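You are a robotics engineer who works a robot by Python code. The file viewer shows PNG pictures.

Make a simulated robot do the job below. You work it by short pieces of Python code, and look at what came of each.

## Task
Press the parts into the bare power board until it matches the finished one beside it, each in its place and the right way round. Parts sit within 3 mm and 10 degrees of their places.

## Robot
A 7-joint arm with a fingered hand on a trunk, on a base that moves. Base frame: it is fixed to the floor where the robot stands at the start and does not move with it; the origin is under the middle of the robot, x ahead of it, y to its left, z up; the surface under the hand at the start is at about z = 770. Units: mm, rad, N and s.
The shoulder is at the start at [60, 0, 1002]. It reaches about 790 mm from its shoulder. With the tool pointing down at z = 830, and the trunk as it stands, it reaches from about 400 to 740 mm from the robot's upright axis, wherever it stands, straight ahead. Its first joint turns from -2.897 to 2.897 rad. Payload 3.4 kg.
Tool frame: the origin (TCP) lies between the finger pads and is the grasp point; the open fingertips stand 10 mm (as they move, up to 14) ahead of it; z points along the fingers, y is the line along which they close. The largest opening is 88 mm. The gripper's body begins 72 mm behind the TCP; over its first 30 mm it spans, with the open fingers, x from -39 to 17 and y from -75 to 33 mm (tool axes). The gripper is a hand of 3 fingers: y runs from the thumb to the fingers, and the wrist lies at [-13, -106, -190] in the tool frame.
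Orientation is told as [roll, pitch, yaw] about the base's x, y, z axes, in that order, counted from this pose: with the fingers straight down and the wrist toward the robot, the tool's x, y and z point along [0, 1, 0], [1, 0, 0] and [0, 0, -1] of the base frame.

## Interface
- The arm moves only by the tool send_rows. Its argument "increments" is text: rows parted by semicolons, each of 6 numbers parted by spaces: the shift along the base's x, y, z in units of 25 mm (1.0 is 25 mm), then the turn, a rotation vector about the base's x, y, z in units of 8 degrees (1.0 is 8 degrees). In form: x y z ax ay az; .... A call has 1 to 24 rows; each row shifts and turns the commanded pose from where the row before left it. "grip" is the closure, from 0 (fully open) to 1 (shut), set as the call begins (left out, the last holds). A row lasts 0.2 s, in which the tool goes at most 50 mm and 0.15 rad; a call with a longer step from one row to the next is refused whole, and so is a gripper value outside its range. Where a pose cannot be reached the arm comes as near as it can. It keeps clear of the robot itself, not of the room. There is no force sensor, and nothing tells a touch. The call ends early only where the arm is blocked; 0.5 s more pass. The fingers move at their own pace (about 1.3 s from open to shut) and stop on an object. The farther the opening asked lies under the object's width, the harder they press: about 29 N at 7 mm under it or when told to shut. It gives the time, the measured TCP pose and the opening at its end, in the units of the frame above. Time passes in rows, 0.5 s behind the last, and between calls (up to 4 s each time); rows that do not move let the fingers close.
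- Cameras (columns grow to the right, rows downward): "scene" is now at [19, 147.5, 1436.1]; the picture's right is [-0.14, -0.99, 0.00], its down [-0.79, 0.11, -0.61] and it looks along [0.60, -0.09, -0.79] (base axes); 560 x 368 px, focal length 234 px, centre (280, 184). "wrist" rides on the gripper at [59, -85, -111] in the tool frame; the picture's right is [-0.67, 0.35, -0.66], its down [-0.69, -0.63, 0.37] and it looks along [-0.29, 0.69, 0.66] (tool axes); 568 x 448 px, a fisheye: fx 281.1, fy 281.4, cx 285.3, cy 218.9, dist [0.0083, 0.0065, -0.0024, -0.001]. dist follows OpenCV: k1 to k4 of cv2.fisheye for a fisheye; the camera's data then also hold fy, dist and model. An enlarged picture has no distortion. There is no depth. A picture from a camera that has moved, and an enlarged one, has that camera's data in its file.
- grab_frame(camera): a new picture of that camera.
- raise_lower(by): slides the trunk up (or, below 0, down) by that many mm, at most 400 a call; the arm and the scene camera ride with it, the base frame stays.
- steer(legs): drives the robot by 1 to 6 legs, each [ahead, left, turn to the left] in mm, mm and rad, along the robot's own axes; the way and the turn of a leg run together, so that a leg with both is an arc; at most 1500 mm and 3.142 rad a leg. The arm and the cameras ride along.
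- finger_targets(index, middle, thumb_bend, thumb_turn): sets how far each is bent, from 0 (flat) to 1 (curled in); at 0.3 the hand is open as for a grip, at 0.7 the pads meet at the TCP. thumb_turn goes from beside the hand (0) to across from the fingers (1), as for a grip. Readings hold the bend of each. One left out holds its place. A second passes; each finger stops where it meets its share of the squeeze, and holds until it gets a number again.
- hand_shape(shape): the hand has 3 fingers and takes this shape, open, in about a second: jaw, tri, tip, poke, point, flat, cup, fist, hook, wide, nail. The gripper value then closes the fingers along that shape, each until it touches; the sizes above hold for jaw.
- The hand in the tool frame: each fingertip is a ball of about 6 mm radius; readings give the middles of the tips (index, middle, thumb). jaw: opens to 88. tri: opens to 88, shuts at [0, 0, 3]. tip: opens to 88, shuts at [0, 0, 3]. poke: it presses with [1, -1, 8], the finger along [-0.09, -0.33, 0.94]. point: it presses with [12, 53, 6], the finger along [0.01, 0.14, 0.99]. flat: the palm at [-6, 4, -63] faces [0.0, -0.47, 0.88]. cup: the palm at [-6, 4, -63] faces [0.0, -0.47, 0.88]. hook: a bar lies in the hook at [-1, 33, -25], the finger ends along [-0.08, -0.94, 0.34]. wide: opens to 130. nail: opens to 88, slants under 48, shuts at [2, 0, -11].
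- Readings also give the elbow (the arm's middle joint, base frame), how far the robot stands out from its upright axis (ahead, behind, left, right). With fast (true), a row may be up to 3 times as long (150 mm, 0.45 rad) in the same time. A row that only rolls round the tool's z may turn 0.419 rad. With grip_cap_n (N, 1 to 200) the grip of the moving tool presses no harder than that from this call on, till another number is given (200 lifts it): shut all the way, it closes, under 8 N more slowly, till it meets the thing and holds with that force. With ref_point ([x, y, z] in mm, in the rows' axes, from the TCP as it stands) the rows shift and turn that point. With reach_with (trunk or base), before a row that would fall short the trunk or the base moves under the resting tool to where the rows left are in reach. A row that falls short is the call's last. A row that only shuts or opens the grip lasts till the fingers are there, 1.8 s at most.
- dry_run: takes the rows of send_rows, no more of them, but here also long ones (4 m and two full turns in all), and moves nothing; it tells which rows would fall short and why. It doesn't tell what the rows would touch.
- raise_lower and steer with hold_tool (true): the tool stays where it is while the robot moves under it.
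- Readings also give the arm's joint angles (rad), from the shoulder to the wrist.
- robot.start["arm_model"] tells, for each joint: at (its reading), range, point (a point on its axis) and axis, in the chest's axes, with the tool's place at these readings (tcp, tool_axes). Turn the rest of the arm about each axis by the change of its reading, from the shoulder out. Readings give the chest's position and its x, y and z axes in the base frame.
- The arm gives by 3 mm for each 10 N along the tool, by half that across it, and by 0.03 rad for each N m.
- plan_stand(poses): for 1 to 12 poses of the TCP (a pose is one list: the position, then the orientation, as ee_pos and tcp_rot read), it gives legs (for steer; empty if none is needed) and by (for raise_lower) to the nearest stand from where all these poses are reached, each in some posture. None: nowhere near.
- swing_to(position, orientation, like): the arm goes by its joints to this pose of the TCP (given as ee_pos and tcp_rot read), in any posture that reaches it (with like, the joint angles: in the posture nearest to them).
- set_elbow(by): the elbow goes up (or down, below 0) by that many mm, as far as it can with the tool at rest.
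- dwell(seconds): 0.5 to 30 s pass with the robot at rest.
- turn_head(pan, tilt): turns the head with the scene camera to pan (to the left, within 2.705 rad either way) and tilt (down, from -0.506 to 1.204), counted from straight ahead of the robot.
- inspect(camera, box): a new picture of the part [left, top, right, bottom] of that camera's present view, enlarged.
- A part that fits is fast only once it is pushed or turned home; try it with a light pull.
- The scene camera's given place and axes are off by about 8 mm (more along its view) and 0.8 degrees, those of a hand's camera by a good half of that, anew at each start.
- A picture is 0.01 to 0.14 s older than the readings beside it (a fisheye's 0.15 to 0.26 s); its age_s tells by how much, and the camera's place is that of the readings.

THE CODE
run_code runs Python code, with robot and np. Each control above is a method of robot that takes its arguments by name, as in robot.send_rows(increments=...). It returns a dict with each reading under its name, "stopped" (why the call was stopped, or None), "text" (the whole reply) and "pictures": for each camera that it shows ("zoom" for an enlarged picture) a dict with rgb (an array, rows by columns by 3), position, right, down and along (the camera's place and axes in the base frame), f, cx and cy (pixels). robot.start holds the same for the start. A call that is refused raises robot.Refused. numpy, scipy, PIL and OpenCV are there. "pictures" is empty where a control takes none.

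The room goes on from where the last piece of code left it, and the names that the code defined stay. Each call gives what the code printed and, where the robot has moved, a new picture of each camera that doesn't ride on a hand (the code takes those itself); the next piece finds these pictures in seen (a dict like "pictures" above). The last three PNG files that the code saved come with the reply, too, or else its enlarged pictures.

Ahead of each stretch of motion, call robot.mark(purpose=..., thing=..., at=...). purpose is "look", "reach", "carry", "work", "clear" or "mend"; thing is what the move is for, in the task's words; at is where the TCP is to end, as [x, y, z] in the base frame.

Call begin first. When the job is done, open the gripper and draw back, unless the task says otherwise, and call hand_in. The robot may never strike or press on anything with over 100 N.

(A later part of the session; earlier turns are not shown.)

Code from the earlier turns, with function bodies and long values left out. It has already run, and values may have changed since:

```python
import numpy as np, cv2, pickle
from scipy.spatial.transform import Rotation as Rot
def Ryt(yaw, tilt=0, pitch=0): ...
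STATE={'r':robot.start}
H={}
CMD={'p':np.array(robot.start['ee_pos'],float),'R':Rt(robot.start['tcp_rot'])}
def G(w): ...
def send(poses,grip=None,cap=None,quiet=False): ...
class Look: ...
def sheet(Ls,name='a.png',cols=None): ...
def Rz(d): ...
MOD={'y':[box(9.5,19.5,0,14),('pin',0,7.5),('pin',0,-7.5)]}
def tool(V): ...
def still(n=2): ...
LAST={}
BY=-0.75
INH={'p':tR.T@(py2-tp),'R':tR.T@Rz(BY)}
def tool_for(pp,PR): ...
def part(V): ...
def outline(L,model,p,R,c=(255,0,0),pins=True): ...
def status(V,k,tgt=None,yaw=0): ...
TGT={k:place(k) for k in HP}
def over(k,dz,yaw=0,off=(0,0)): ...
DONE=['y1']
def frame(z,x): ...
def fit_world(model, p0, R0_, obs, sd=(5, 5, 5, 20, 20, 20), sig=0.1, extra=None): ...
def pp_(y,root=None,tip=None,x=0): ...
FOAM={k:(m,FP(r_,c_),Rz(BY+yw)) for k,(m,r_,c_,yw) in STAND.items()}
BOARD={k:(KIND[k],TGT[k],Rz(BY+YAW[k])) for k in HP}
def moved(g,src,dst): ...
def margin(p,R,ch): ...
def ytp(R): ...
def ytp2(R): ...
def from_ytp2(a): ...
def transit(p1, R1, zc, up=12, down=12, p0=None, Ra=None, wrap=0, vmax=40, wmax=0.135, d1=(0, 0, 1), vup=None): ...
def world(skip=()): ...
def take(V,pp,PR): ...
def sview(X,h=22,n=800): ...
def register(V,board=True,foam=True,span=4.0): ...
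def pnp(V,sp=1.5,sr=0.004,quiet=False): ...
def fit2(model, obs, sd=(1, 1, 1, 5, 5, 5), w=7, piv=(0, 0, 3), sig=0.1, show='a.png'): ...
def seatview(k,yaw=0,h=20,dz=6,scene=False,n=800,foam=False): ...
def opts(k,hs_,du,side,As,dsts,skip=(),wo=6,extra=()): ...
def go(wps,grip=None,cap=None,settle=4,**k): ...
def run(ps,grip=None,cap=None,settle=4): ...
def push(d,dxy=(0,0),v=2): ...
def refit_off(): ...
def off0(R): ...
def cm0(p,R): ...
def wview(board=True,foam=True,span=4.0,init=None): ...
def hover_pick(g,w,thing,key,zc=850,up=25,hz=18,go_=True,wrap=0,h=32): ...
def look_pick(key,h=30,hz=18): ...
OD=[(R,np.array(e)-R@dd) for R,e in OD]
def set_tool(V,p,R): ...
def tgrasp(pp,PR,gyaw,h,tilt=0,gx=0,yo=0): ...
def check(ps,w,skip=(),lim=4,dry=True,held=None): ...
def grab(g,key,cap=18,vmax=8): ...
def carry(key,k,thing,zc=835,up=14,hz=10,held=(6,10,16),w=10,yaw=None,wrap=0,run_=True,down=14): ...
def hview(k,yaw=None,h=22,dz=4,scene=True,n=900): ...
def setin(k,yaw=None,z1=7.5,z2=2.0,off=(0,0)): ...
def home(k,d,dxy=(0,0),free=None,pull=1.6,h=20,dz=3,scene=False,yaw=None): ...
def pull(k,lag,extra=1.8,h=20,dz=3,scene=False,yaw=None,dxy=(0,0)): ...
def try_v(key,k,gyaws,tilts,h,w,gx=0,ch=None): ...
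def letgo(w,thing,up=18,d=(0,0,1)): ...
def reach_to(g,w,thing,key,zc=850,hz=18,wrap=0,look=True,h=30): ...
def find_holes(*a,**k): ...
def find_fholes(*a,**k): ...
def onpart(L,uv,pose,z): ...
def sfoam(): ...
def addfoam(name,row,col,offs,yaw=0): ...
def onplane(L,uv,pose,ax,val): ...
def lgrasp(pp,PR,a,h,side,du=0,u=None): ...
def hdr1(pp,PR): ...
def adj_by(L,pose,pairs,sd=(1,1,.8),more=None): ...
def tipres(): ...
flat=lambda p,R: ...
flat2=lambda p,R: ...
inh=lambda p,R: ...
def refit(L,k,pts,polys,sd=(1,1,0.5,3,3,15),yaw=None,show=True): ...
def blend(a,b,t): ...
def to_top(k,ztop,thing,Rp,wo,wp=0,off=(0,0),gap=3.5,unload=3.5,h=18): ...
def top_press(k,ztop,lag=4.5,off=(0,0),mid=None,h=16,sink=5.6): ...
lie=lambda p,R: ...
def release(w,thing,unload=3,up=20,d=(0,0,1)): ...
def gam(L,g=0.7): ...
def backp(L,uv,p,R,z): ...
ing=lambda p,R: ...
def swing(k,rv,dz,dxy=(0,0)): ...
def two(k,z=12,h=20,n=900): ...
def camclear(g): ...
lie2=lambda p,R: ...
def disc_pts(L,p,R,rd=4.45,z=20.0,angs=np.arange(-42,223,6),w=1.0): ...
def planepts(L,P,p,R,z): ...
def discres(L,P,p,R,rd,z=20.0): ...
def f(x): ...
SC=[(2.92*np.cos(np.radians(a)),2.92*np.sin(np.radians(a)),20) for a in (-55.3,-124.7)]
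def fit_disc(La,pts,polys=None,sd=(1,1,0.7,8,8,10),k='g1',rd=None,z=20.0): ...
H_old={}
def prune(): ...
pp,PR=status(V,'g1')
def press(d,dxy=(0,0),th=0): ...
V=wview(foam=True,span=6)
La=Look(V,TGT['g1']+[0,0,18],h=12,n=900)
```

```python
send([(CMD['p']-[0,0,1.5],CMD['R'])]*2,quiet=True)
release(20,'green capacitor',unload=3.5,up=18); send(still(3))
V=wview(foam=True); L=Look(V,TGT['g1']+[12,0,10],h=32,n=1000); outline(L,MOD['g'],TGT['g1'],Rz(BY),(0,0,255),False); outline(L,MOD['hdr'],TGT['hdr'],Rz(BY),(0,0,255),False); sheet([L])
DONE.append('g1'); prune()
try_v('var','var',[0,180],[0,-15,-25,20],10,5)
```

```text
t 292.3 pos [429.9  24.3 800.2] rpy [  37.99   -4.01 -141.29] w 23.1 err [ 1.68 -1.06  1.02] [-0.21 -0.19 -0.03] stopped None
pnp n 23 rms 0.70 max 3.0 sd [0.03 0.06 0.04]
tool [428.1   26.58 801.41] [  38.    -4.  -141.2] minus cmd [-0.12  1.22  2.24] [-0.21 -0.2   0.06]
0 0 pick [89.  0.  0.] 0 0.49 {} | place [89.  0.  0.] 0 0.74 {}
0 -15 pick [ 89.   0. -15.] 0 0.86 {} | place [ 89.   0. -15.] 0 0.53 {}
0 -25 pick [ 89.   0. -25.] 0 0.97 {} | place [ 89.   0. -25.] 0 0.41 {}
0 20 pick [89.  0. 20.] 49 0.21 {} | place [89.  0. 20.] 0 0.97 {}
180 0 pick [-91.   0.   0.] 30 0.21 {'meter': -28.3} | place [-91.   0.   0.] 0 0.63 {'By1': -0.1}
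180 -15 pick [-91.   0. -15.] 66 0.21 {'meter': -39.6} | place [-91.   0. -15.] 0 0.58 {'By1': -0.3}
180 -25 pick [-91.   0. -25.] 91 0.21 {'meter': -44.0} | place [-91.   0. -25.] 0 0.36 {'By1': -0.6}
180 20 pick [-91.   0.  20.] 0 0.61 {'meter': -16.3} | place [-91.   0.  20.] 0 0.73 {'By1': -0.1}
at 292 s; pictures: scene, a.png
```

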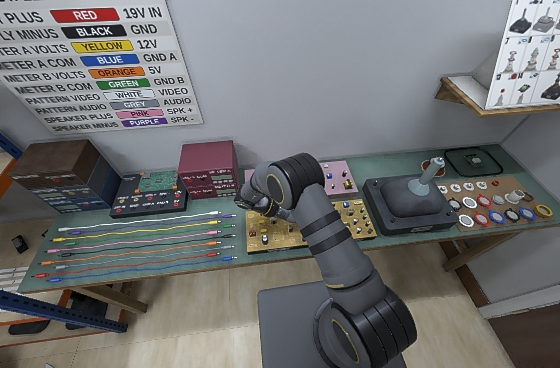

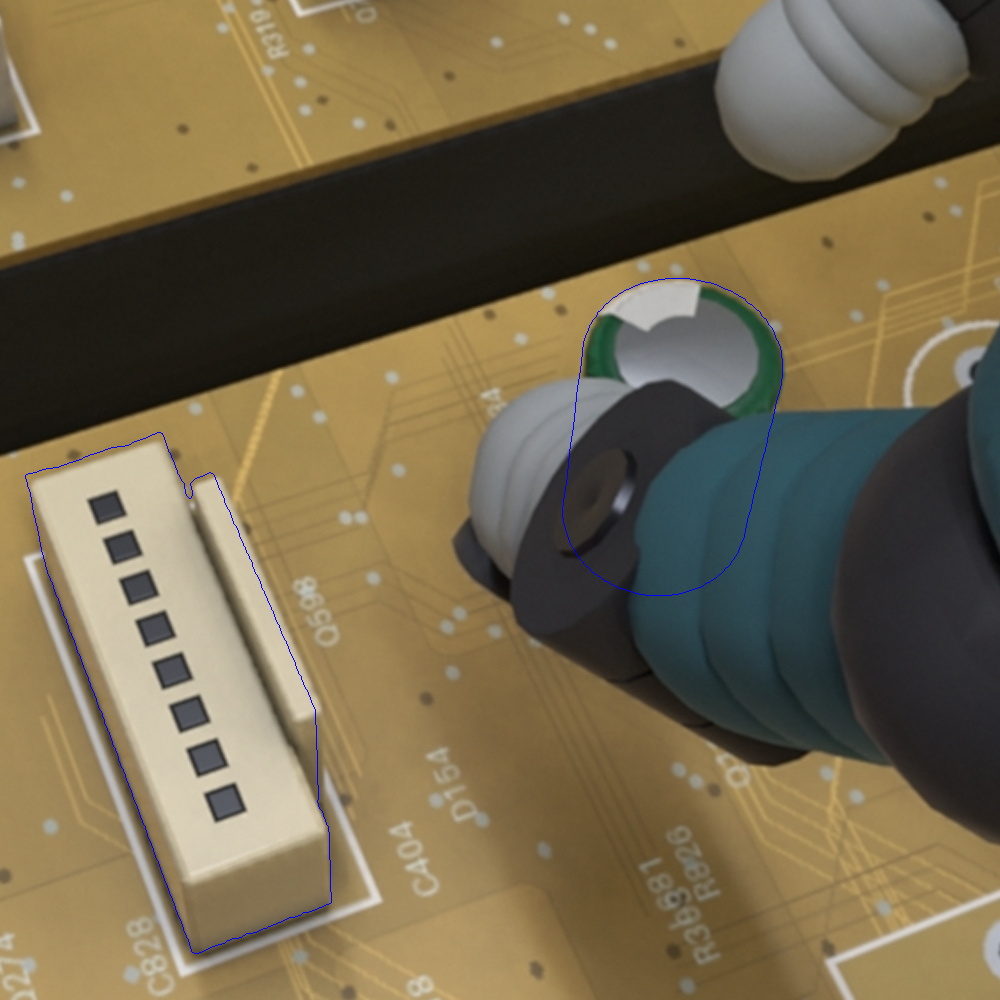

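```python
r=STATE['r']; print(r['chest position'],r['stands out'],r['trunk travel left (down, up)'],r['joint angles'])
def pair(key,k,gy,tl,h,gx=0):
    g=tgrasp(*FOAM[key][1:],gy,h,tl,gx); return g,moved(g,FOAM[key][1:],BOARD[k][1:])
C={}
C['var']=pair('var','var',0,-20,10)
gn=lgrasp(*FOAM['ntcL'][1:],45,9,1,3); C['ntc']=(gn,moved(gn,FOAM['ntcL'][1:],BOARD['ntc'][1:]))
for gy in (0,90,-90): C['white',gy]=pair('white','white',gy,-20,8); C['relay',gy]=pair('relay','relay',gy,-20,11)
for gy in (-90,-120,90): C['g2',gy]=pair('gB','g2',gy,-20,14); C['br2',gy]=pair('br','br2',gy,-20,18)
for gy in (0,-90): C['trafo',gy]=pair('trafo','trafo',gy,-15,20)
C['bridge']=pair('bridge','bridge',0,-20,11)
for gy in (90,-90): C['hs2',gy]=pair('hs','hs2',gy,-10,21,4)
chs=[(0,0,1082),(0,0,1000),(0,0,930),(40,-80,1000),(60,-100,1000)]
for n,(a,b) in C.items():
    print(n,ytp2(a[1]).round(),ytp2(b[1]).round(),' | '.join('%3.0f %.2f/%3.0f %.2f'%(*margin(*a,c)[:2],*margin(*b,c)[:2]) for c in chs))
```

```text
[-0.1, 0.9, 1081.6] [514.0, 245.0, 255.0, 237.0] [-556.0, 34.0] [-0.347, 1.049, 0.157, 1.573, 2.339, -1.395, 0.527]
var [ 89.   0. -20.] [ 89.   0. -20.]   0 0.92/  0 0.47 |   0 0.99/  0 0.39 |   0 1.14/  0 0.39 |   0 1.02/  0 0.38 |   0 1.05/  0 0.36
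ntc [  6.   0. -44.] [89.  0. 45.]   0 0.94/  4 0.20 |   0 1.00/  0 0.28 |   0 0.97/  0 0.23 |   0 1.09/  0 0.55 |   0 1.07/  0 0.64
('white', 0) [ -1.   0. -20.] [ -1.   0. -20.]   0 0.93/  0 0.76 |   0 1.14/  0 0.69 |   0 1.27/  0 0.69 |   0 0.98/  0 0.84 |   0 0.87/  0 0.86
('relay', 0) [ -1.   0. -20.] [ -1.   0. -20.]   0 1.00/  0 0.45 |   0 0.93/  0 0.37 |   0 0.94/  0 0.38 |   0 0.69/  0 0.41 |   0 0.60/  0 0.40
('white', 90) [ 89.   0. -20.] [ 89.   0. -20.]  20 0.21/  0 0.62 |  12 0.21/  0 0.55 |  13 0.21/  0 0.55 |   0 0.76/  0 0.51 |   0 0.84/  0 0.48
('relay', 90) [ 89.   0. -20.] [ 89.   0. -20.]   0 0.70/  0 0.55 |   0 0.63/  0 0.48 |   0 0.54/  0 0.48 |   0 0.87/  0 0.32 |   0 0.91/  0 0.25
('white', -90) [-91.   0. -20.] [-91.   0. -20.]  68 0.21/  0 0.32 |  61 0.21/  0 0.26 |  62 0.21/  0 0.14 |  31 0.21/  0 0.07 |  16 0.21/  0 0.05
('relay', -90) [-91.   0. -20.] [-91.   0. -20.]  24 0.21/  0 0.69 |  17 0.21/  0 0.58 |  18 0.21/  0 0.44 |   0 0.45/  0 0.50 |   0 0.52/  0 0.50
('g2', -90) [ 89.   0. -20.] [-91.   0. -20.]   0 0.79/  0 0.87 |   0 0.72/  0 0.78 |   0 0.63/  0 0.60 |   0 0.81/  0 0.69 |   0 0.69/  0 0.68
('br2', -90) [ 89.   0. -20.] [-91.   0. -20.]   2 0.21/  0 0.72 |   0 0.47/  0 0.66 |   0 0.37/  0 0.56 |   0 0.73/  0 0.67 |   0 0.81/  0 0.64
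('g2', -120) [ 59.   0. -20.] [-121.    0.  -20.]   0 0.94/  0 0.70 |   0 0.87/  0 0.56 |   0 0.88/  0 0.40 |   0 0.54/  0 0.55 |   0 0.43/  0 0.56
('br2', -120) [ 59.   0. -20.] [-121.    0.  -20.]   0 0.86/  0 0.76 |   0 0.96/  0 0.60 |   0 0.97/  0 0.43 |   0 0.90/  0 0.54 |   0 0.76/  0 0.48
('g2', 90) [-91.   0. -20.] [ 89.   0. -20.]   0 0.70/  0 0.34 |   0 0.62/  0 0.26 |   0 0.51/  0 0.27 |   0 0.67/  0 0.06 |   0 0.69/ 14 0.05
('br2', 90) [-91.   0. -20.] [ 89.   0. -20.]  27 0.21/  0 0.12 |  21 0.21/  3 0.05 |  22 0.21/  1 0.05 |   0 0.53/ 35 0.05 |   0 0.60/ 47 0.05
('trafo', 0) [ 89.   0. -15.] [ -1.  -0. -15.]   0 0.58/  0 0.17 |   0 0.72/  0 0.09 |   0 0.62/  0 0.11 |   0 0.76/  0 0.21 |   0 0.78/  0 0.23
('trafo', -90) [ -1.   0. -15.] [-91.   0. -15.]   0 0.81/  0 0.84 |   0 0.76/  0 0.73 |   0 0.77/  0 0.54 |   0 0.47/  0 0.61 |   0 0.37/  0 0.58
bridge [ 89.   0. -20.] [ -1.   0. -20.]   3 0.21/  0 0.42 |   0 0.51/  0 0.34 |   0 0.48/  0 0.34 |   0 0.87/  0 0.56 |   0 0.94/  0 0.61
('hs2', 90) [-91.   0. -10.] [ 89.   0. -10.]  43 0.21/  0 0.52 |  38 0.21/  0 0.46 |  41 0.21/  0 0.48 |  21 0.21/  0 0.30 |  11 0.20/  0 0.23
('hs2', -90) [ 89.   0. -10.] [-91.   0. -10.]  11 0.21/  0 0.90 |   5 0.21/  0 0.81 |   8 0.21/  0 0.63 |   0 0.94/  0 0.71 |   0 1.01/  0 0.63
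at 292 s; pictures: none, as the robot has not moved
```

```python
chs=[(30,-50,1082),(40,-60,1082),(40,-80,1082),(60,-60,1082),(60,-90,1082)]
for n in ['var','ntc',('white',0),('white',90),('relay',0),('relay',90),('g2',-90),('g2',-120),('br2',-90),('br2',-120),('trafo',0),('trafo',-90),'bridge',('hs2',-90)]:
    a,b=C[n]; print(n,ytp2(a[1]).round(),ytp2(b[1]).round(),' | '.join('%3.0f %.2f/%3.0f %.2f'%(*margin(*a,c)[:2],*margin(*b,c)[:2]) for c in chs))
g=tgrasp(*FOAM['var'][1:],0,10.5,-20)
ps=transit(*cm0(g[0]+[0,0,16],g[1]),860,up=3,down=10,vup=14); check(ps,15,lim=4)
```

```text
var [ 89.   0. -20.] [ 89.   0. -20.]   0 0.99/  0 0.43 |   0 1.02/  0 0.41 |   0 1.00/  0 0.46 |   0 1.05/  0 0.35 |   0 1.05/  0 0.41
ntc [  6.   0. -44.] [89.  0. 45.]   0 0.90/  0 0.49 |   0 0.91/  0 0.56 |   0 0.88/  0 0.56 |   0 0.94/  0 0.65 |   0 0.90/  0 0.63
('white', 0) [ -1.   0. -20.] [ -1.   0. -20.]   0 0.99/  0 0.83 |   0 1.01/  0 0.83 |   0 1.00/  0 0.91 |   0 0.94/  0 0.77 |   0 0.94/  0 0.89
('white', 90) [ 89.   0. -20.] [ 89.   0. -20.]   0 0.67/  0 0.57 |   0 0.74/  0 0.55 |   0 0.77/  0 0.59 |   0 0.83/  0 0.48 |   0 0.87/  0 0.54
('relay', 0) [ -1.   0. -20.] [ -1.   0. -20.]   0 0.81/  0 0.44 |   0 0.76/  0 0.43 |   0 0.76/  0 0.48 |   0 0.67/  0 0.37 |   0 0.67/  0 0.45
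('relay', 90) [ 89.   0. -20.] [ 89.   0. -20.]   0 0.85/  0 0.42 |   0 0.89/  0 0.39 |   0 0.93/  0 0.40 |   0 0.93/  0 0.31 |   0 0.99/  0 0.33
('g2', -90) [ 89.   0. -20.] [-91.   0. -20.]   0 0.94/  0 0.83 |   0 0.92/  0 0.81 |   0 0.88/  0 0.86 |   0 0.83/  0 0.72 |   0 0.77/  0 0.80
('g2', -120) [ 59.   0. -20.] [-121.    0.  -20.]   0 0.70/  0 0.71 |   0 0.64/  0 0.72 |   0 0.61/  0 0.69 |   0 0.56/  0 0.73 |   0 0.51/  0 0.68
('br2', -90) [ 89.   0. -20.] [-91.   0. -20.]   0 0.72/  0 0.72 |   0 0.75/  0 0.71 |   0 0.80/  0 0.77 |   0 0.79/  0 0.64 |   0 0.85/  0 0.73
('br2', -120) [ 59.   0. -20.] [-121.    0.  -20.]   0 1.05/  0 0.66 |   0 1.01/  0 0.63 |   0 0.96/  0 0.60 |   0 0.91/  0 0.62 |   0 0.84/  0 0.56
('trafo', 0) [ 89.   0. -15.] [ -1.  -0. -15.]   0 0.74/  0 0.21 |   0 0.78/  0 0.21 |   0 0.79/  0 0.28 |   0 0.77/  0 0.17 |   0 0.83/  0 0.26
('trafo', -90) [ -1.   0. -15.] [-91.   0. -15.]   0 0.60/  0 0.76 |   0 0.54/  0 0.73 |   0 0.52/  0 0.71 |   0 0.46/  0 0.70 |   0 0.43/  0 0.67
bridge [ 89.   0. -20.] [ -1.   0. -20.]   0 0.78/  0 0.53 |   0 0.83/  0 0.55 |   0 0.85/  0 0.63 |   0 0.91/  0 0.52 |   0 0.94/  0 0.64
('hs2', -90) [ 89.   0. -10.] [-91.   0. -10.]   0 0.72/  0 0.81 |   0 0.78/  0 0.79 |   0 0.79/  0 0.76 |   0 0.87/  0 0.75 |   0 0.88/  0 0.72
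33 rows; near: {}
every row is in reach
at 292 s; pictures: scene
```

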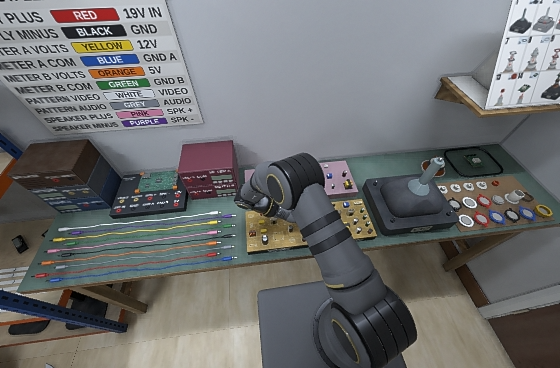

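```python
VS0=sfoam(); print('scene adj before',VS0.adj)
e=CMD['p']+[6,-3,52]; robot.mark(purpose='clear',thing='green capacitor',at=list(e))
go([(e,Rz(12)@Ryt(-141.3,30,0))],vmax=20,settle=1)
g=tgrasp(*FOAM['white'][1:],0,8.7,-15,0.75)
robot.mark(purpose='reach',thing='white connector',at=list(g[0]))
r0=STATE['r']; r=robot.steer(legs=[[35,-70,0]]); print(r['text'])
print(r0['ee_pos'],r0['tcp_rot'],r0['robot x, y, heading'])
```

```text
pnp n 13 rms 0.13 max 0.3 sd [1.22 1.23 0.58]
scene adj before [ 0.    0.   -0.   -0.08  0.05  0.02]
t 293.8 pos [436.8  22.4 850.3] rpy [  30.25   -0.4  -129.26] w 23.1 err [ 2.58  0.04 -0.88] [-0.47  0.06  0.04] stopped None
clock: 294.9
ee_pos: [471.6, -46.6, 851.9]
tcp_rot: [0.524, 0.001, -2.256]
gripper_width: 23.1
shape: tip
bend: [0.6, 0.93, 0.6, 1.0]
fingertips: [[-0.1, 15.6, 3.0], [-6.4, -3.5, -40.1], [0.4, -16.1, 2.1]]
joint angles: [-0.255, 0.756, 0.22, 1.82, 2.278, -1.264, 0.318]
elbow: [288.9, -9.7, 1248.0]
trunk travel left (down, up): [-556.0, 34.0]
robot x, y, heading: [38.2, -67.7, 0.001]
stands out: [509.0, 270.0, 272.0, 272.0]
chest position: [33.6, -68.3, 1082.9]
chest axes: [[1.0, 0.0, 0.0006], [0.0, 1.0, -0.0016], [-0.0006, 0.0016, 1.0]]
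head pan, tilt: [-0.14, 0.92]
[436.8, 22.4, 850.3] [0.528, -0.007, -2.256] [2.5, -1.3, -0.002]
at 295 s; pictures: scene, 1582_zoom.png, 1583_zoom.png, 1584_zoom.png
```

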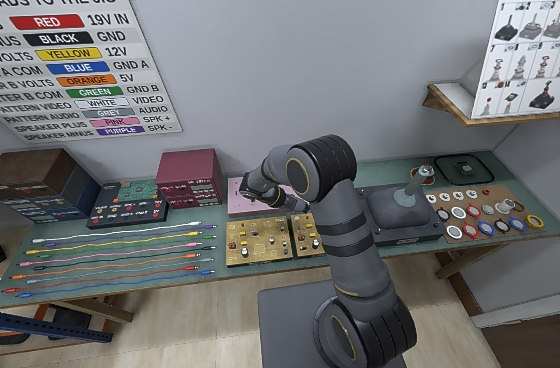

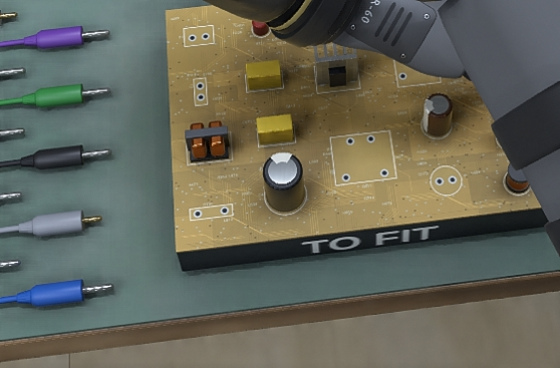

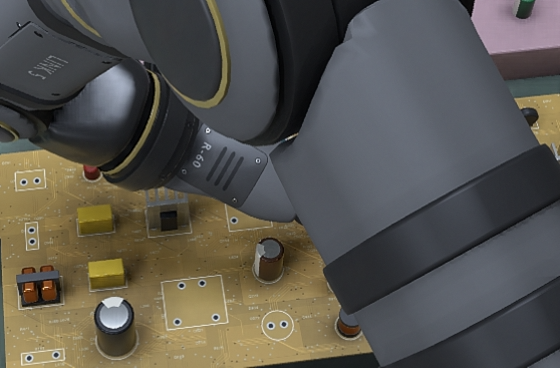

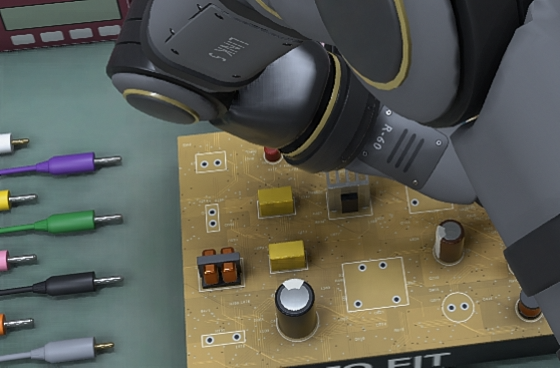

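```python
STATE['r']=r; CMD['p']=CMD['p']+[34.3,-68.8,0]
V=wview(span=6); tp,tR=tool(V); print(off0(CMD['R']))
VS=sfoam(); print(VS.adj)
ch=r['chest position']
try_v('white','white',[0],[0,-15,-25],8.7,10.5,gx=0.75)
try_v('relay','relay',[0,90,-90],[-15],11,16)
```

```text
pnp n 21 rms 0.62 max 2.2 sd [0.08 0.11 0.1 ]
tool [471.78 -48.23 852.2 ] [  29.93    0.1  -129.21] minus cmd [ 3.26 -1.79  1.02] [ 0.12 -0.01  0.09]
[-1.11  1.83  2.54]
pnp n 28 rms 0.19 max 0.6 sd [0.85 0.81 0.34]
[ 0.    0.    0.   -0.31 -0.15  0.08]
0 0 pick [-1.  0.  0.] 0 1.06 {'foam': 2.1} | place [-1.  0.  0.] 0 0.64 {'board': 2.1}
0 -15 pick [ -1.  -0. -15.] 0 1.04 {'foam': 2.1} | place [ -1.  -0. -15.] 0 0.82 {'board': 2.0}
0 -25 pick [ -1.   0. -25.] 0 1.04 {'foam': 2.1} | place [ -1.   0. -25.] 0 0.96 {'board': 2.0}
0 -15 pick [ -1.  -0. -15.] 0 0.79 {} | place [ -1.  -0. -15.] 0 0.43 {}
90 -15 pick [ 89.   0. -15.] 0 0.82 {} | place [ 89.   0. -15.] 0 0.48 {}
-90 -15 pick [-91.   0. -15.] 0 0.66 {} | place [-91.   0. -15.] 0 0.73 {}
at 295 s; pictures: 1608_zoom.png, 1609_zoom.png, 1610_zoom.png
```

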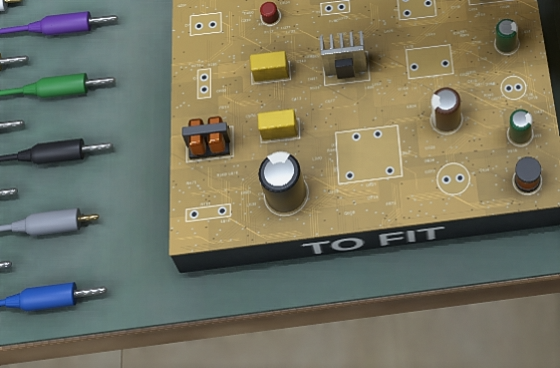

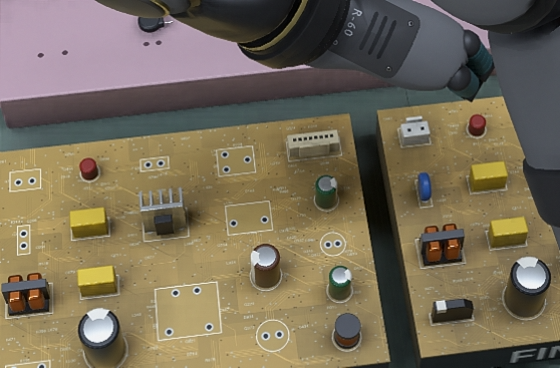

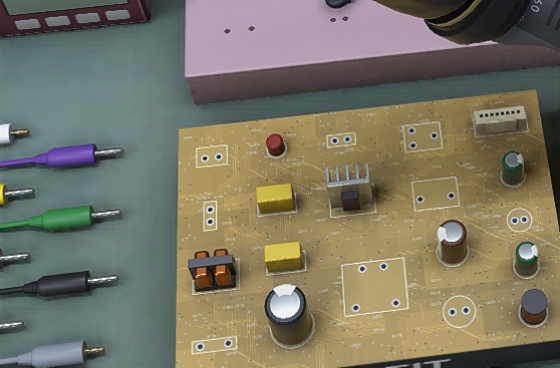

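```python
CMD['p']=CMD['p']+[3.6,-3.2,-0.9]
g=tgrasp(*FOAM['white'][1:],0,8.8,-18,0.75)
ps=transit(*cm0(g[0]+[0,0,17],g[1]),850,up=0.1,down=12,vup=14)
if check(ps,20,lim=4):
    robot.mark(purpose='reach',thing='white connector',at=list(g[0])); run(ps,grip=G(20)); L=look_pick('white',h=28); print(off0(CMD['R']))
```

```text
20 rows; near: {}
every row is in reach
t 299.8 pos [ 657.  -130.8  803.2] rpy [-18.22   0.11  -0.63] w 23.1 err [-0.    2.33  0.57] [-0.22  0.12  0.12] stopped None
pnp n 7 rms 1.12 max 3.7 sd [0.13 0.06 0.19]
tool [ 654.58 -128.49  805.2 ] [-18.07   0.08  -0.7 ] minus cmd [-2.42  4.64  2.56] [-0.07  0.08  0.05]
[-0.98  1.29  2.81]
at 300 s; pictures: scene, a.png
```

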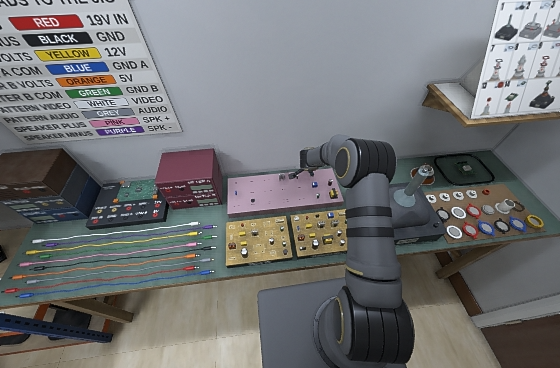

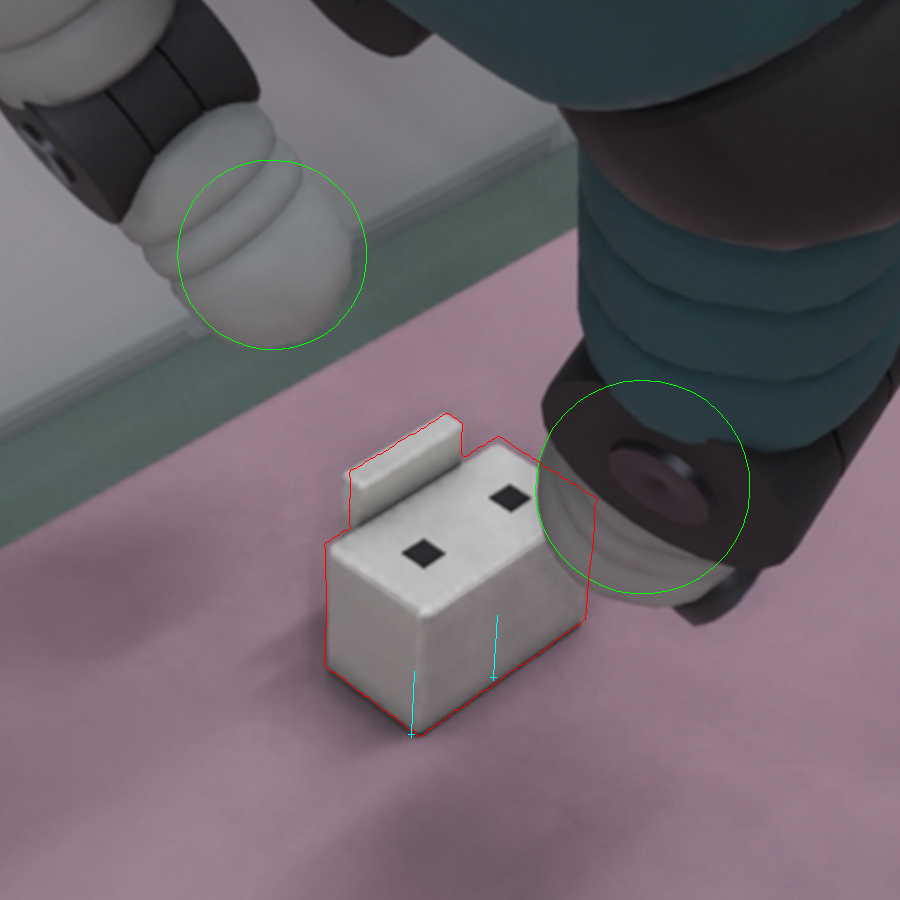

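```python
def rebase(d):
    d=np.array(d,float); CMD['p']=CMD['p']+d; V=LAST['V']; V.cmd=(V.cmd[0]+d,V.cmd[1])
rebase([-2.2,3.1,0]); OD.pop()
Lg=grab(g,'white',cap=20)
print(carry('white','white','white connector',held=(6,8,14),w=7,up=14,zc=840,hz=10,down=14,run_=False))
```

```text
t 301.1 pos [ 658.9 -134.5  787.6] rpy [-18.22   0.11  -0.63] w 23.1 err [ 2.66 -1.11  1.72] [-0.29  0.2   0.17] stopped None
t 303.3 pos [ 658.9 -134.7  787.3] rpy [-18.22   0.11  -0.63] w 7.6 err [ 2.66 -1.31  1.42] [-0.29  0.2   0.17] stopped None
[[0.3, 7.5, 2.8], [-7.4, -3.1, -48.5], [-0.4, -9.4, 2.0]] [0.68, 1.0, 0.66, 1.0]
pnp n 6 rms 2.75 max 8.6 sd [0.1  0.05 0.16]
tool [ 656.63 -131.62  788.34] [-18.09  -0.    -0.72] minus cmd [0.38 1.77 2.46] [-0.16  0.08  0.08]
in hand [ 2.79 -1.35 11.13]
seat [467.14 199.09 783.42] [ -0.72  -0.   -18.09] {'board': 2.0}
15 rows; near: {'held-foam': (0, 0.8)}
every row is in reach
False
at 303 s; pictures: scene, c.png
```

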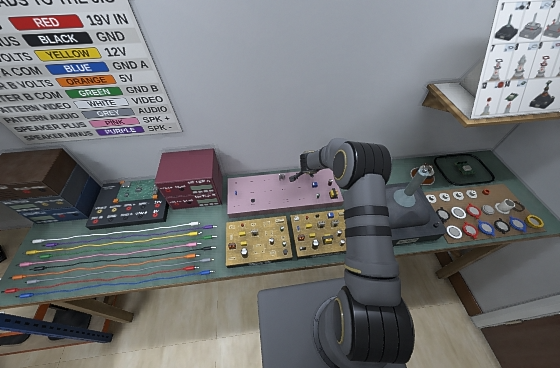

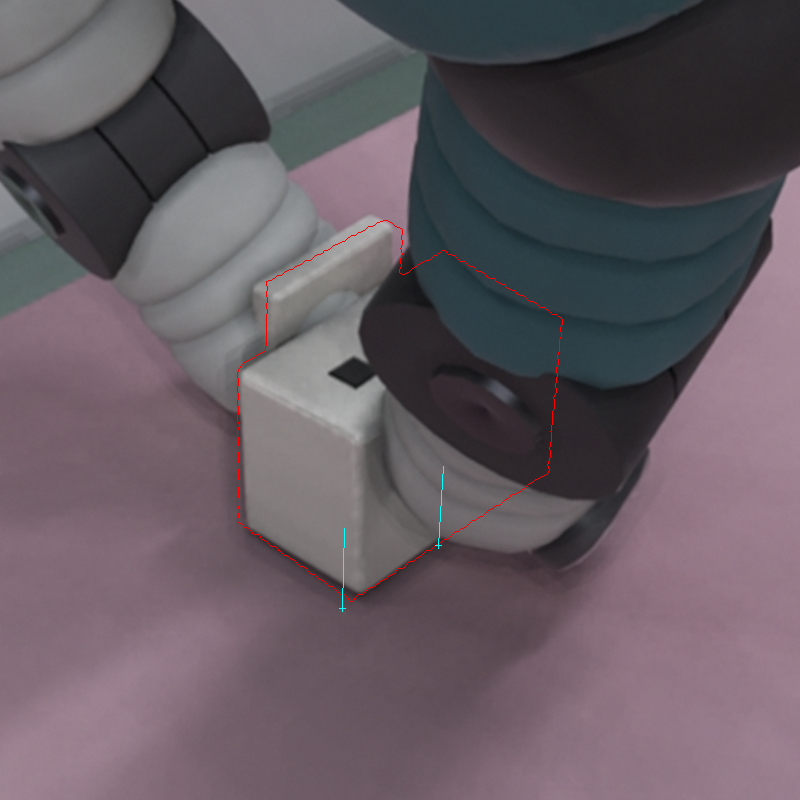

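```python
if carry('white','white','white connector',held=(6,8,14),w=7,up=14,zc=840,hz=10,down=14): L,LS=hview('white',h=18,dz=2,scene=True)
addfoam('wh',2,5,[(0,4),(0,-4)])
```

```text
seat [467.14 199.09 783.42] [ -0.72  -0.   -18.09] {'board': 2.0}
15 rows; near: {'held-foam': (0, 0.8)}
every row is in reach
t 307.2 pos [469.3 198.9 791.7] rpy [-18.22   0.11  -0.63] w 6.7 err [1.18 1.1  1.09] [-0.13  0.12  0.09] stopped None
[[0.3, 7.5, 2.8], [-6.4, -1.5, -49.3], [-0.4, -9.4, 2.0]]
pnp n 17 rms 0.31 max 1.7 sd [0.04 0.05 0.04]
tool [467.   200.42 793.71] [-18.2   -0.05  -0.72] minus cmd [-1.12  2.62  3.1 ] [-0.11 -0.05 -0.  ]
part-target [-0.13  1.31 10.29] tips [-0.13  1.3   4.29] rot [-0.11 -0.05 -0.  ]
Traceback (most recent call last):
  File "code191", line 1, in <module>
    if carry('white','white','white connector',held=(6,8,14),w=7,up=14,zc=840,hz=10,down=14): L,LS=hview('white',h=18,dz=2,scene=True)
                                                                                                   ~~~~~^^^^^^^^^^^^^^^^^^^^^^^^^^^^^^
  File "code73", line 19, in hview
    LS=sview(pp+[0,0,dz+3],h+3,n)
  File "code49", line 6, in sview
    VS=View('scene'); VS.cover((325,485),(-5,215),ZP['b'],(2,2)); match(VS,find_holes(VS,z=ZP['b']),far=6); pnp(VS,3,0.005); return Look(VS,X,h=h,n=n)
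                                                                  ~~~~~^^^^^^^^^^^^^^^^^^^^^^^^^^^^^^^^^^^
  File "code20", line 4, in match
    A=np.array([H[k][:2] for k in keys]); B=found[:,:2]
                ~^^^
KeyError: ('fuse', 0)
at 307 s; pictures: scene, 1651_zoom.png, 1652_zoom.png, 1653_zoom.png
```

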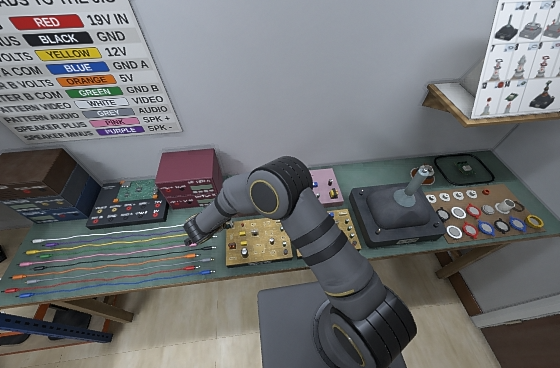

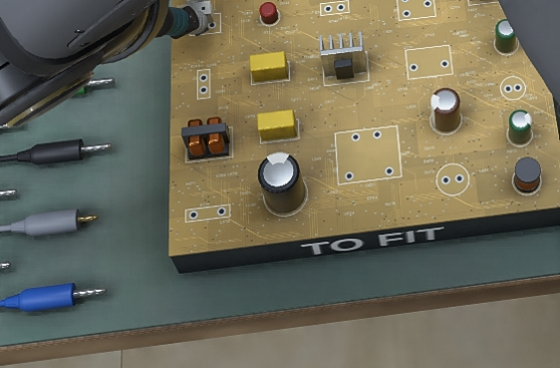

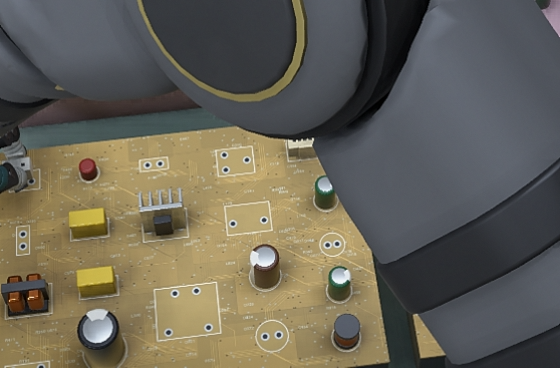

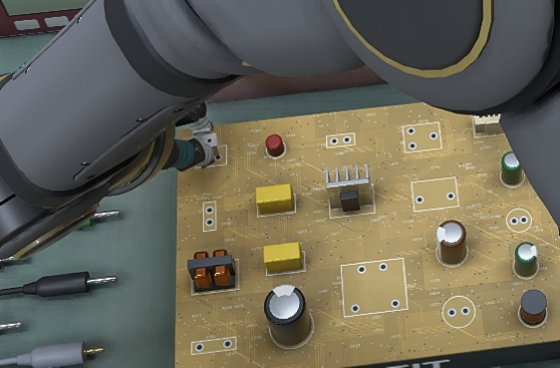

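```python
def sview(X,h=22,n=800): return Look(sfoam(),X,h=h,n=n)
addfoam('wh',2,5,[(0,4),(0,-4)])
L,LS=hview('white',h=18,dz=2,scene=True)
```

```text
pnp n 17 rms 0.31 max 1.6 sd [0.04 0.05 0.04]
tool [467.   200.42 793.71] [-18.2   -0.05  -0.72] minus cmd [-1.12  2.62  3.1 ] [-0.11 -0.05 -0.  ]
part-target [-0.13  1.31 10.29] tips [-0.13  1.3   4.29] rot [-0.11 -0.05 -0.  ]
pnp n 21 rms 0.13 max 0.3 sd [0.93 0.98 0.34]
at 307 s; pictures: a.png
```

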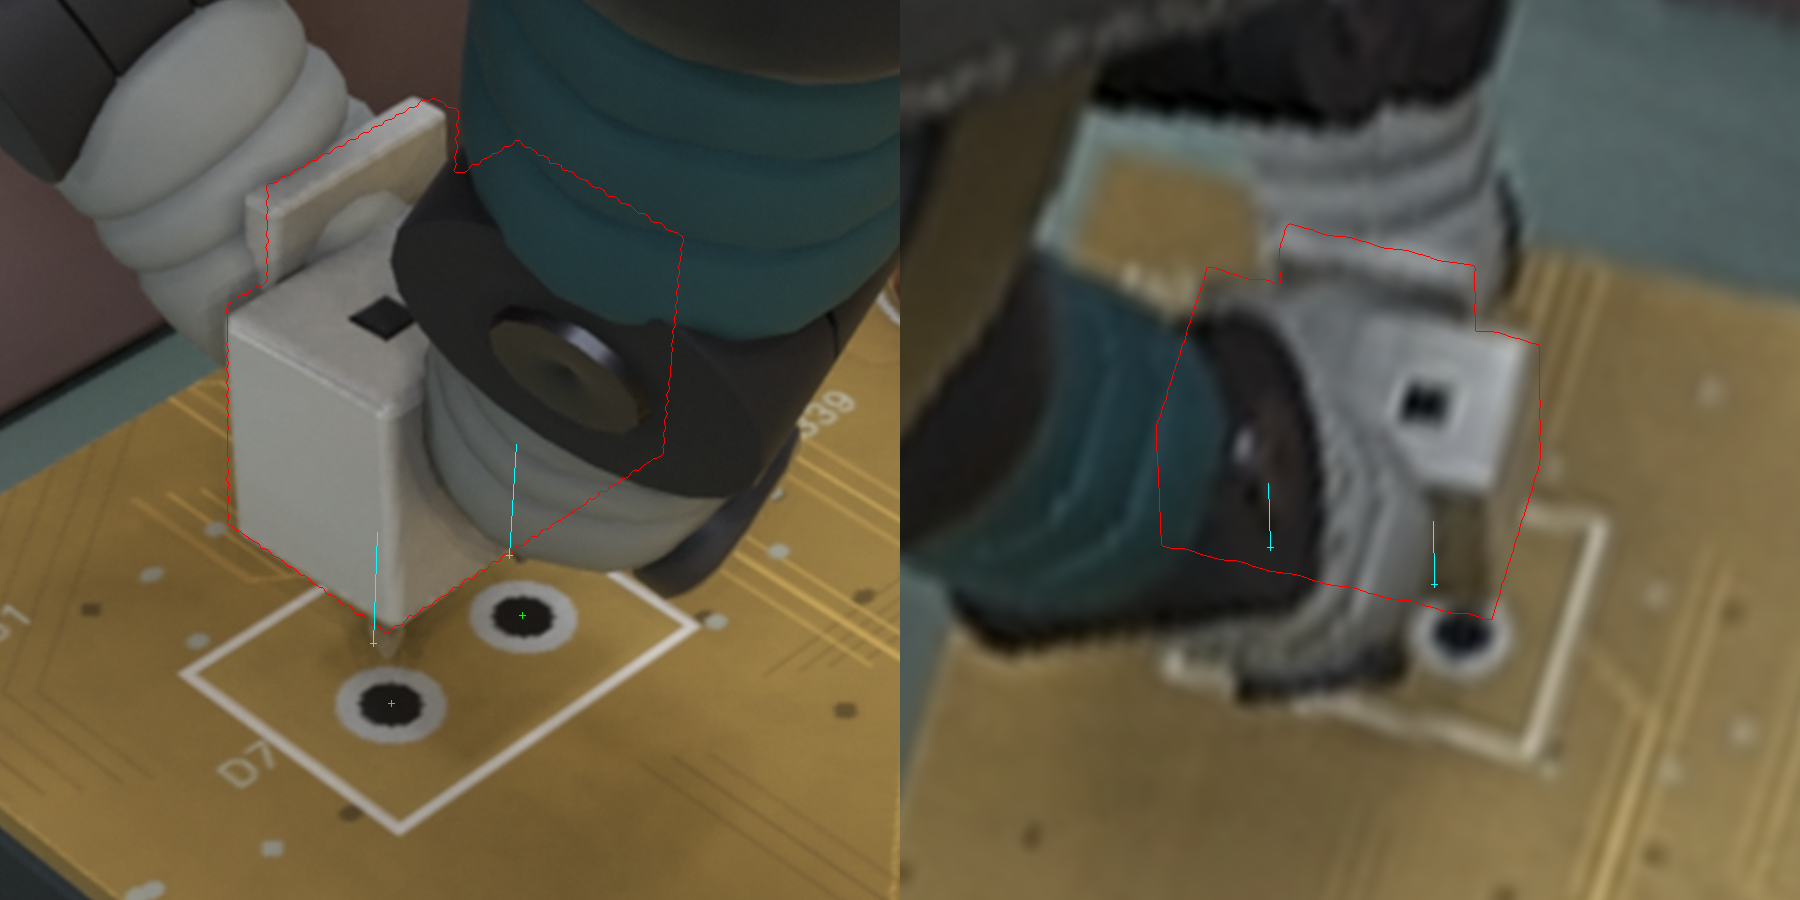

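```python
pp,PR=part(L.V)
W_=(L,pp_(4,tip=(387,658))+pp_(-4,tip=(519,562))+[((4.3,7.8,10.8),(229,322)),((-4.3,7.8,10.8),(385,410)),((4.3,7.8,0.2),(238,527)),((-4.3,7.8,0.2),(390,626))],None)
S_=(LS,[((-4.3,-7.8,10.8),(584,489)),((4.3,-7.8,10.8),(621,346))],None)
q=fit_world(MOD['white'],pp,PR,[W_,S_],sd=(1,1,0.7,4,4,5)); take(L.V,*q); status(L.V,'white')
go([over('white',7.8)],vmax=3,wmax=0.05); L,LS=hview('white',h=16,dz=2,scene=False,n=1000)
```

```text
p [465.2  199.85 782.4 ] z [0.05 0.02 1.  ] y [ 0.    1.   -0.02] rms 1.24 sd [0.08 0.09 0.1  0.29 0.33 0.35]
in hand [ 2.97 -1.81 10.93]
part-target [-0.58  1.55 10.42] tips [-0.88  1.46  4.43] rot [-0.85  2.83  0.59]
t 308.7 pos [468.3 197.4 788.3] rpy [-17.25  -2.69  -1.49] w 6.7 err [0.15 1.33 0.23] [-0.05  0.13 -0.15] stopped None
pnp n 17 rms 0.29 max 1.0 sd [0.04 0.05 0.04]
tool [466.94 198.29 790.67] [-17.22  -2.78  -1.4 ] minus cmd [-1.21  2.23  2.6 ] [-0.02  0.04 -0.06]
part-target [-0.11 -0.37  7.3 ] tips [-0.11 -0.36  1.3 ] rot [ 0.09  0.09 -0.06]
at 309 s; pictures: scene, a.png
```

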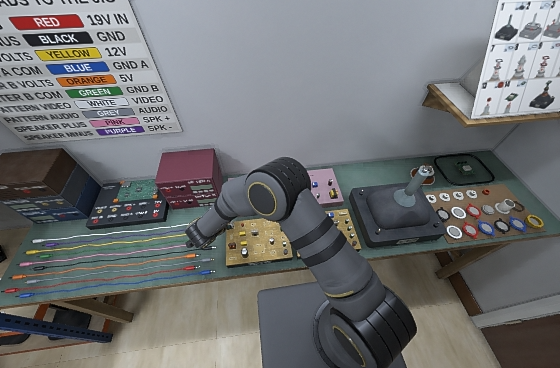

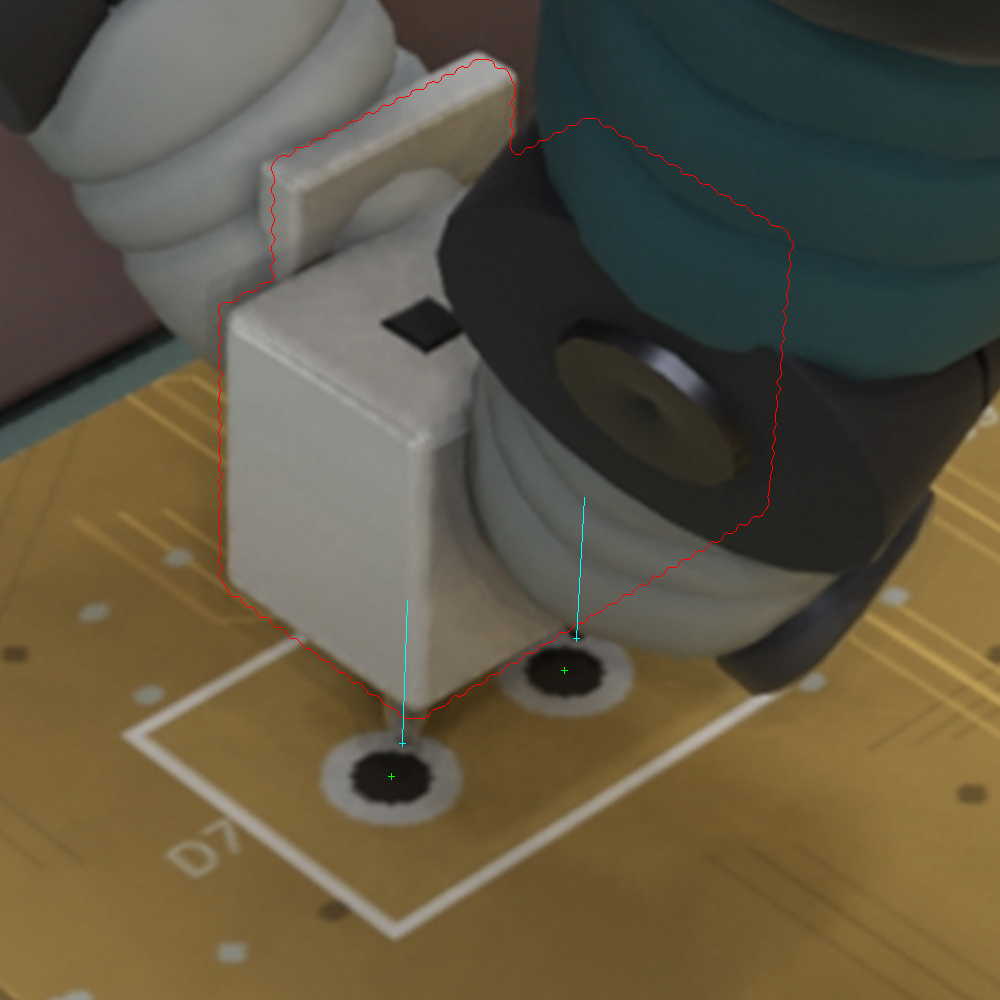

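```python
robot.mark(purpose='work',thing='white connector',at=list(tool_for(TGT['white'],Rz(BY))[0]))
setin('white',z1=6.8,z2=2.5); L=seatview('white',dz=2,h=16,n=900)
```

```text
t 310.8 pos [469.8 195.8 784.7] rpy [-17.19  -2.64  -1.43] w 6.7 err [ 1.56 -0.66  1.43] [ 0.1   0.27 -0.15] stopped None
[[0.3, 7.5, 2.8], [-6.4, -1.5, -49.3], [1.3, -8.9, 1.4]]
pnp n 13 rms 0.12 max 0.3 sd [0.08 0.05 0.1 ]
tool [466.75 198.44 787.95] [-17.21  -2.86  -1.32] minus cmd [-1.49  1.98  4.68] [ 0.08  0.05 -0.03]
part-target [-0.28 -0.22  4.59] tips [-0.28 -0.21 -1.41] rot [0.1  0.01 0.03]
at 311 s; pictures: scene, a.png
```

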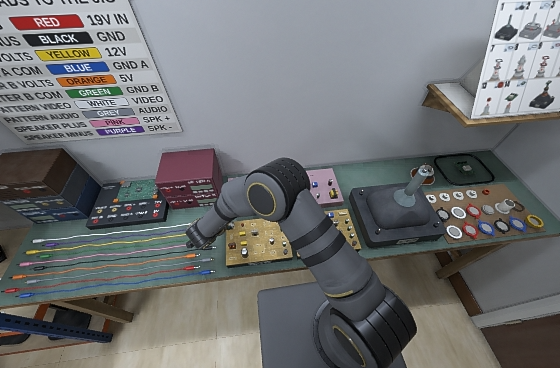

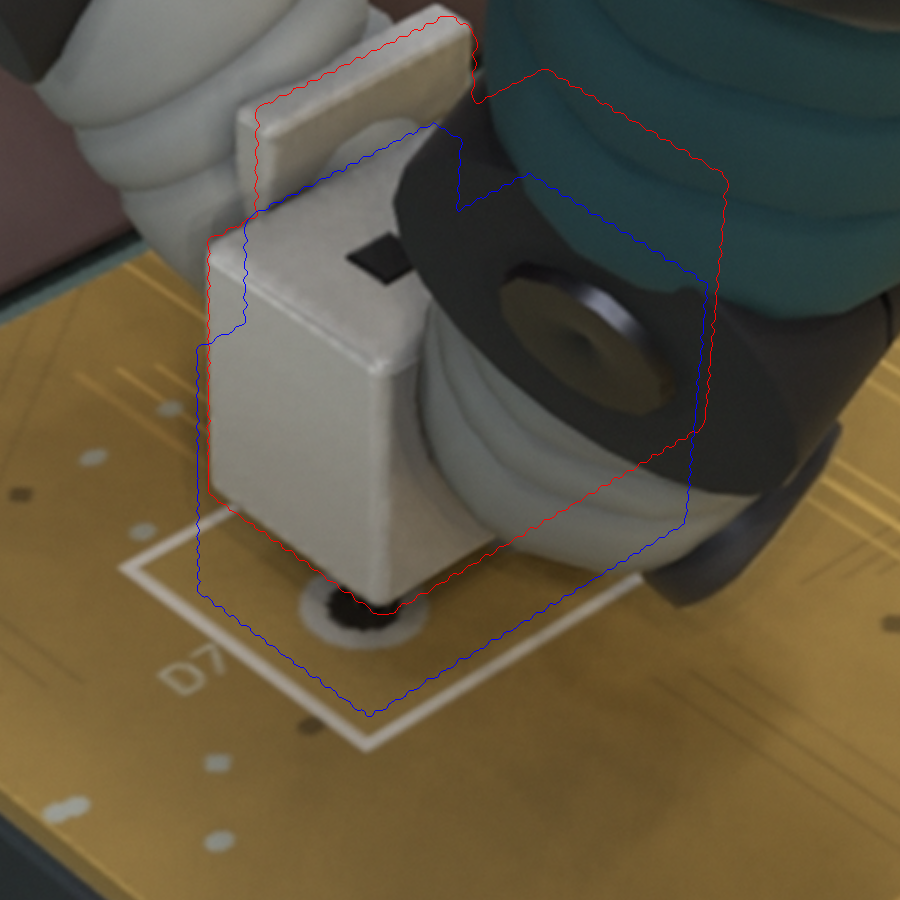

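```python
press(8.0,(0.3,0.3),th=0); L=seatview('white',dz=2,h=16,n=900); print('lag',(tool(L.V)[0]-CMD['p'])[2]-2.6)
```

```text
t 312.9 pos [469.  197.6 781.9] rpy [-17.36  -2.81  -1.32] w 6.7 err [0.46 0.84 6.63] [-0.07  0.1  -0.04] stopped None
[[0.3, 7.5, 2.8], [-6.4, -1.5, -49.3], [0.6, -8.7, 2.3]]
pnp n 13 rms 0.28 max 0.8 sd [0.07 0.05 0.09]
tool [466.96 199.15 782.38] [-17.29  -2.93  -1.24] minus cmd [-1.58  2.39  7.11] [-0.01 -0.02  0.04]
part-target [-0.05  0.46 -0.99] tips [-0.05  0.47 -6.99] rot [ 0.01 -0.06  0.1 ]
lag 4.506440931580437
at 313 s; pictures: scene, a.png
```

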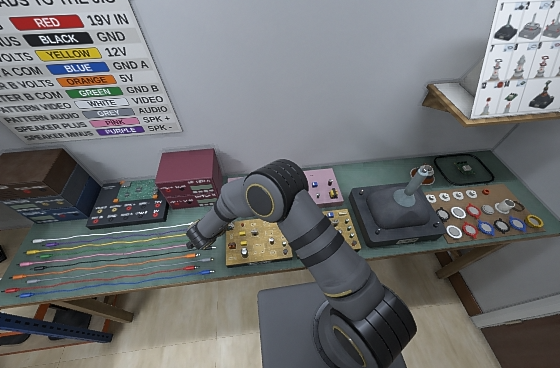

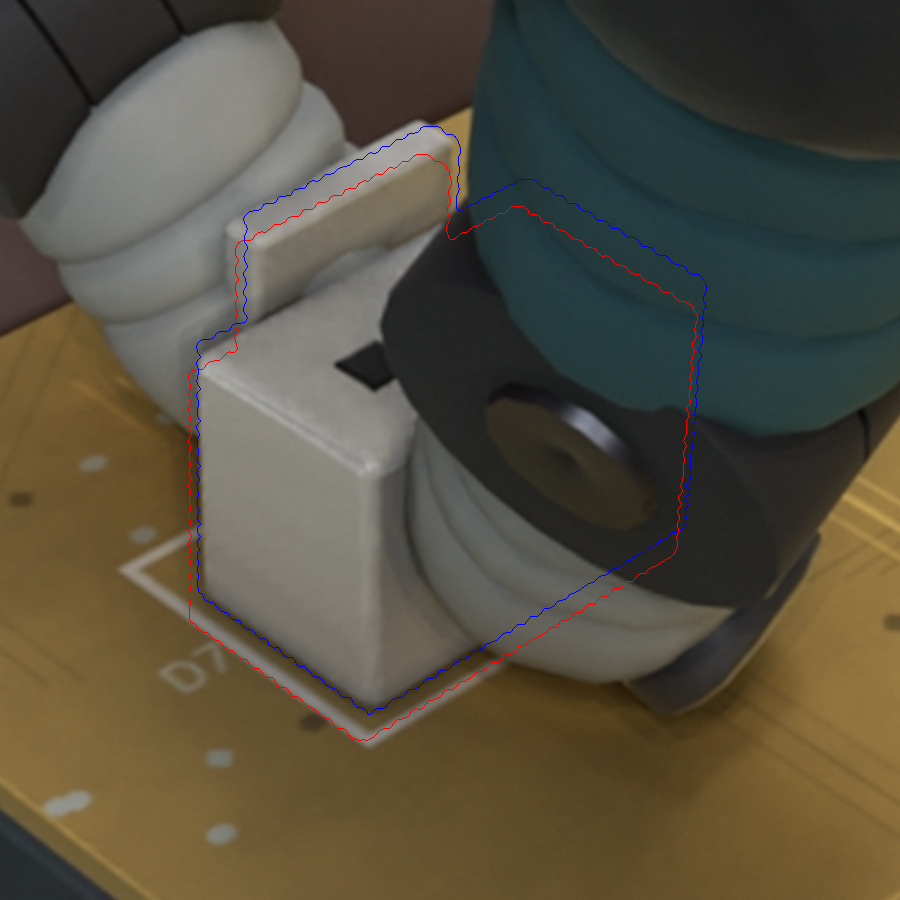

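```python
DONE.append('white'); prune()
release(25,'white connector',unload=4.2,up=16)
pp,PR=FOAM['relay'][1:]; g=tgrasp(pp+PR@[0,1.3,0],PR,0,11.5,-18)
L=reach_to(g,25,'blue relay','relay',zc=845,hz=17,h=32)
```

```text
at grasp {}
13 rows; near: {}
every row is in reach
t 318.1 pos [ 602.6 -131.1  806.3] rpy [-17.88   0.    -0.8 ] w 25.9 err [ 1.3  -0.02  0.97] [ 0.12 -0.   -0.05] stopped None
pnp n 15 rms 0.84 max 3.1 sd [0.06 0.04 0.03]
tool [ 601.54 -129.3   808.47] [-17.85  -0.11  -0.73] minus cmd [0.24 1.78 3.14] [ 0.15 -0.12  0.02]
at 318 s; pictures: scene, a.png
```

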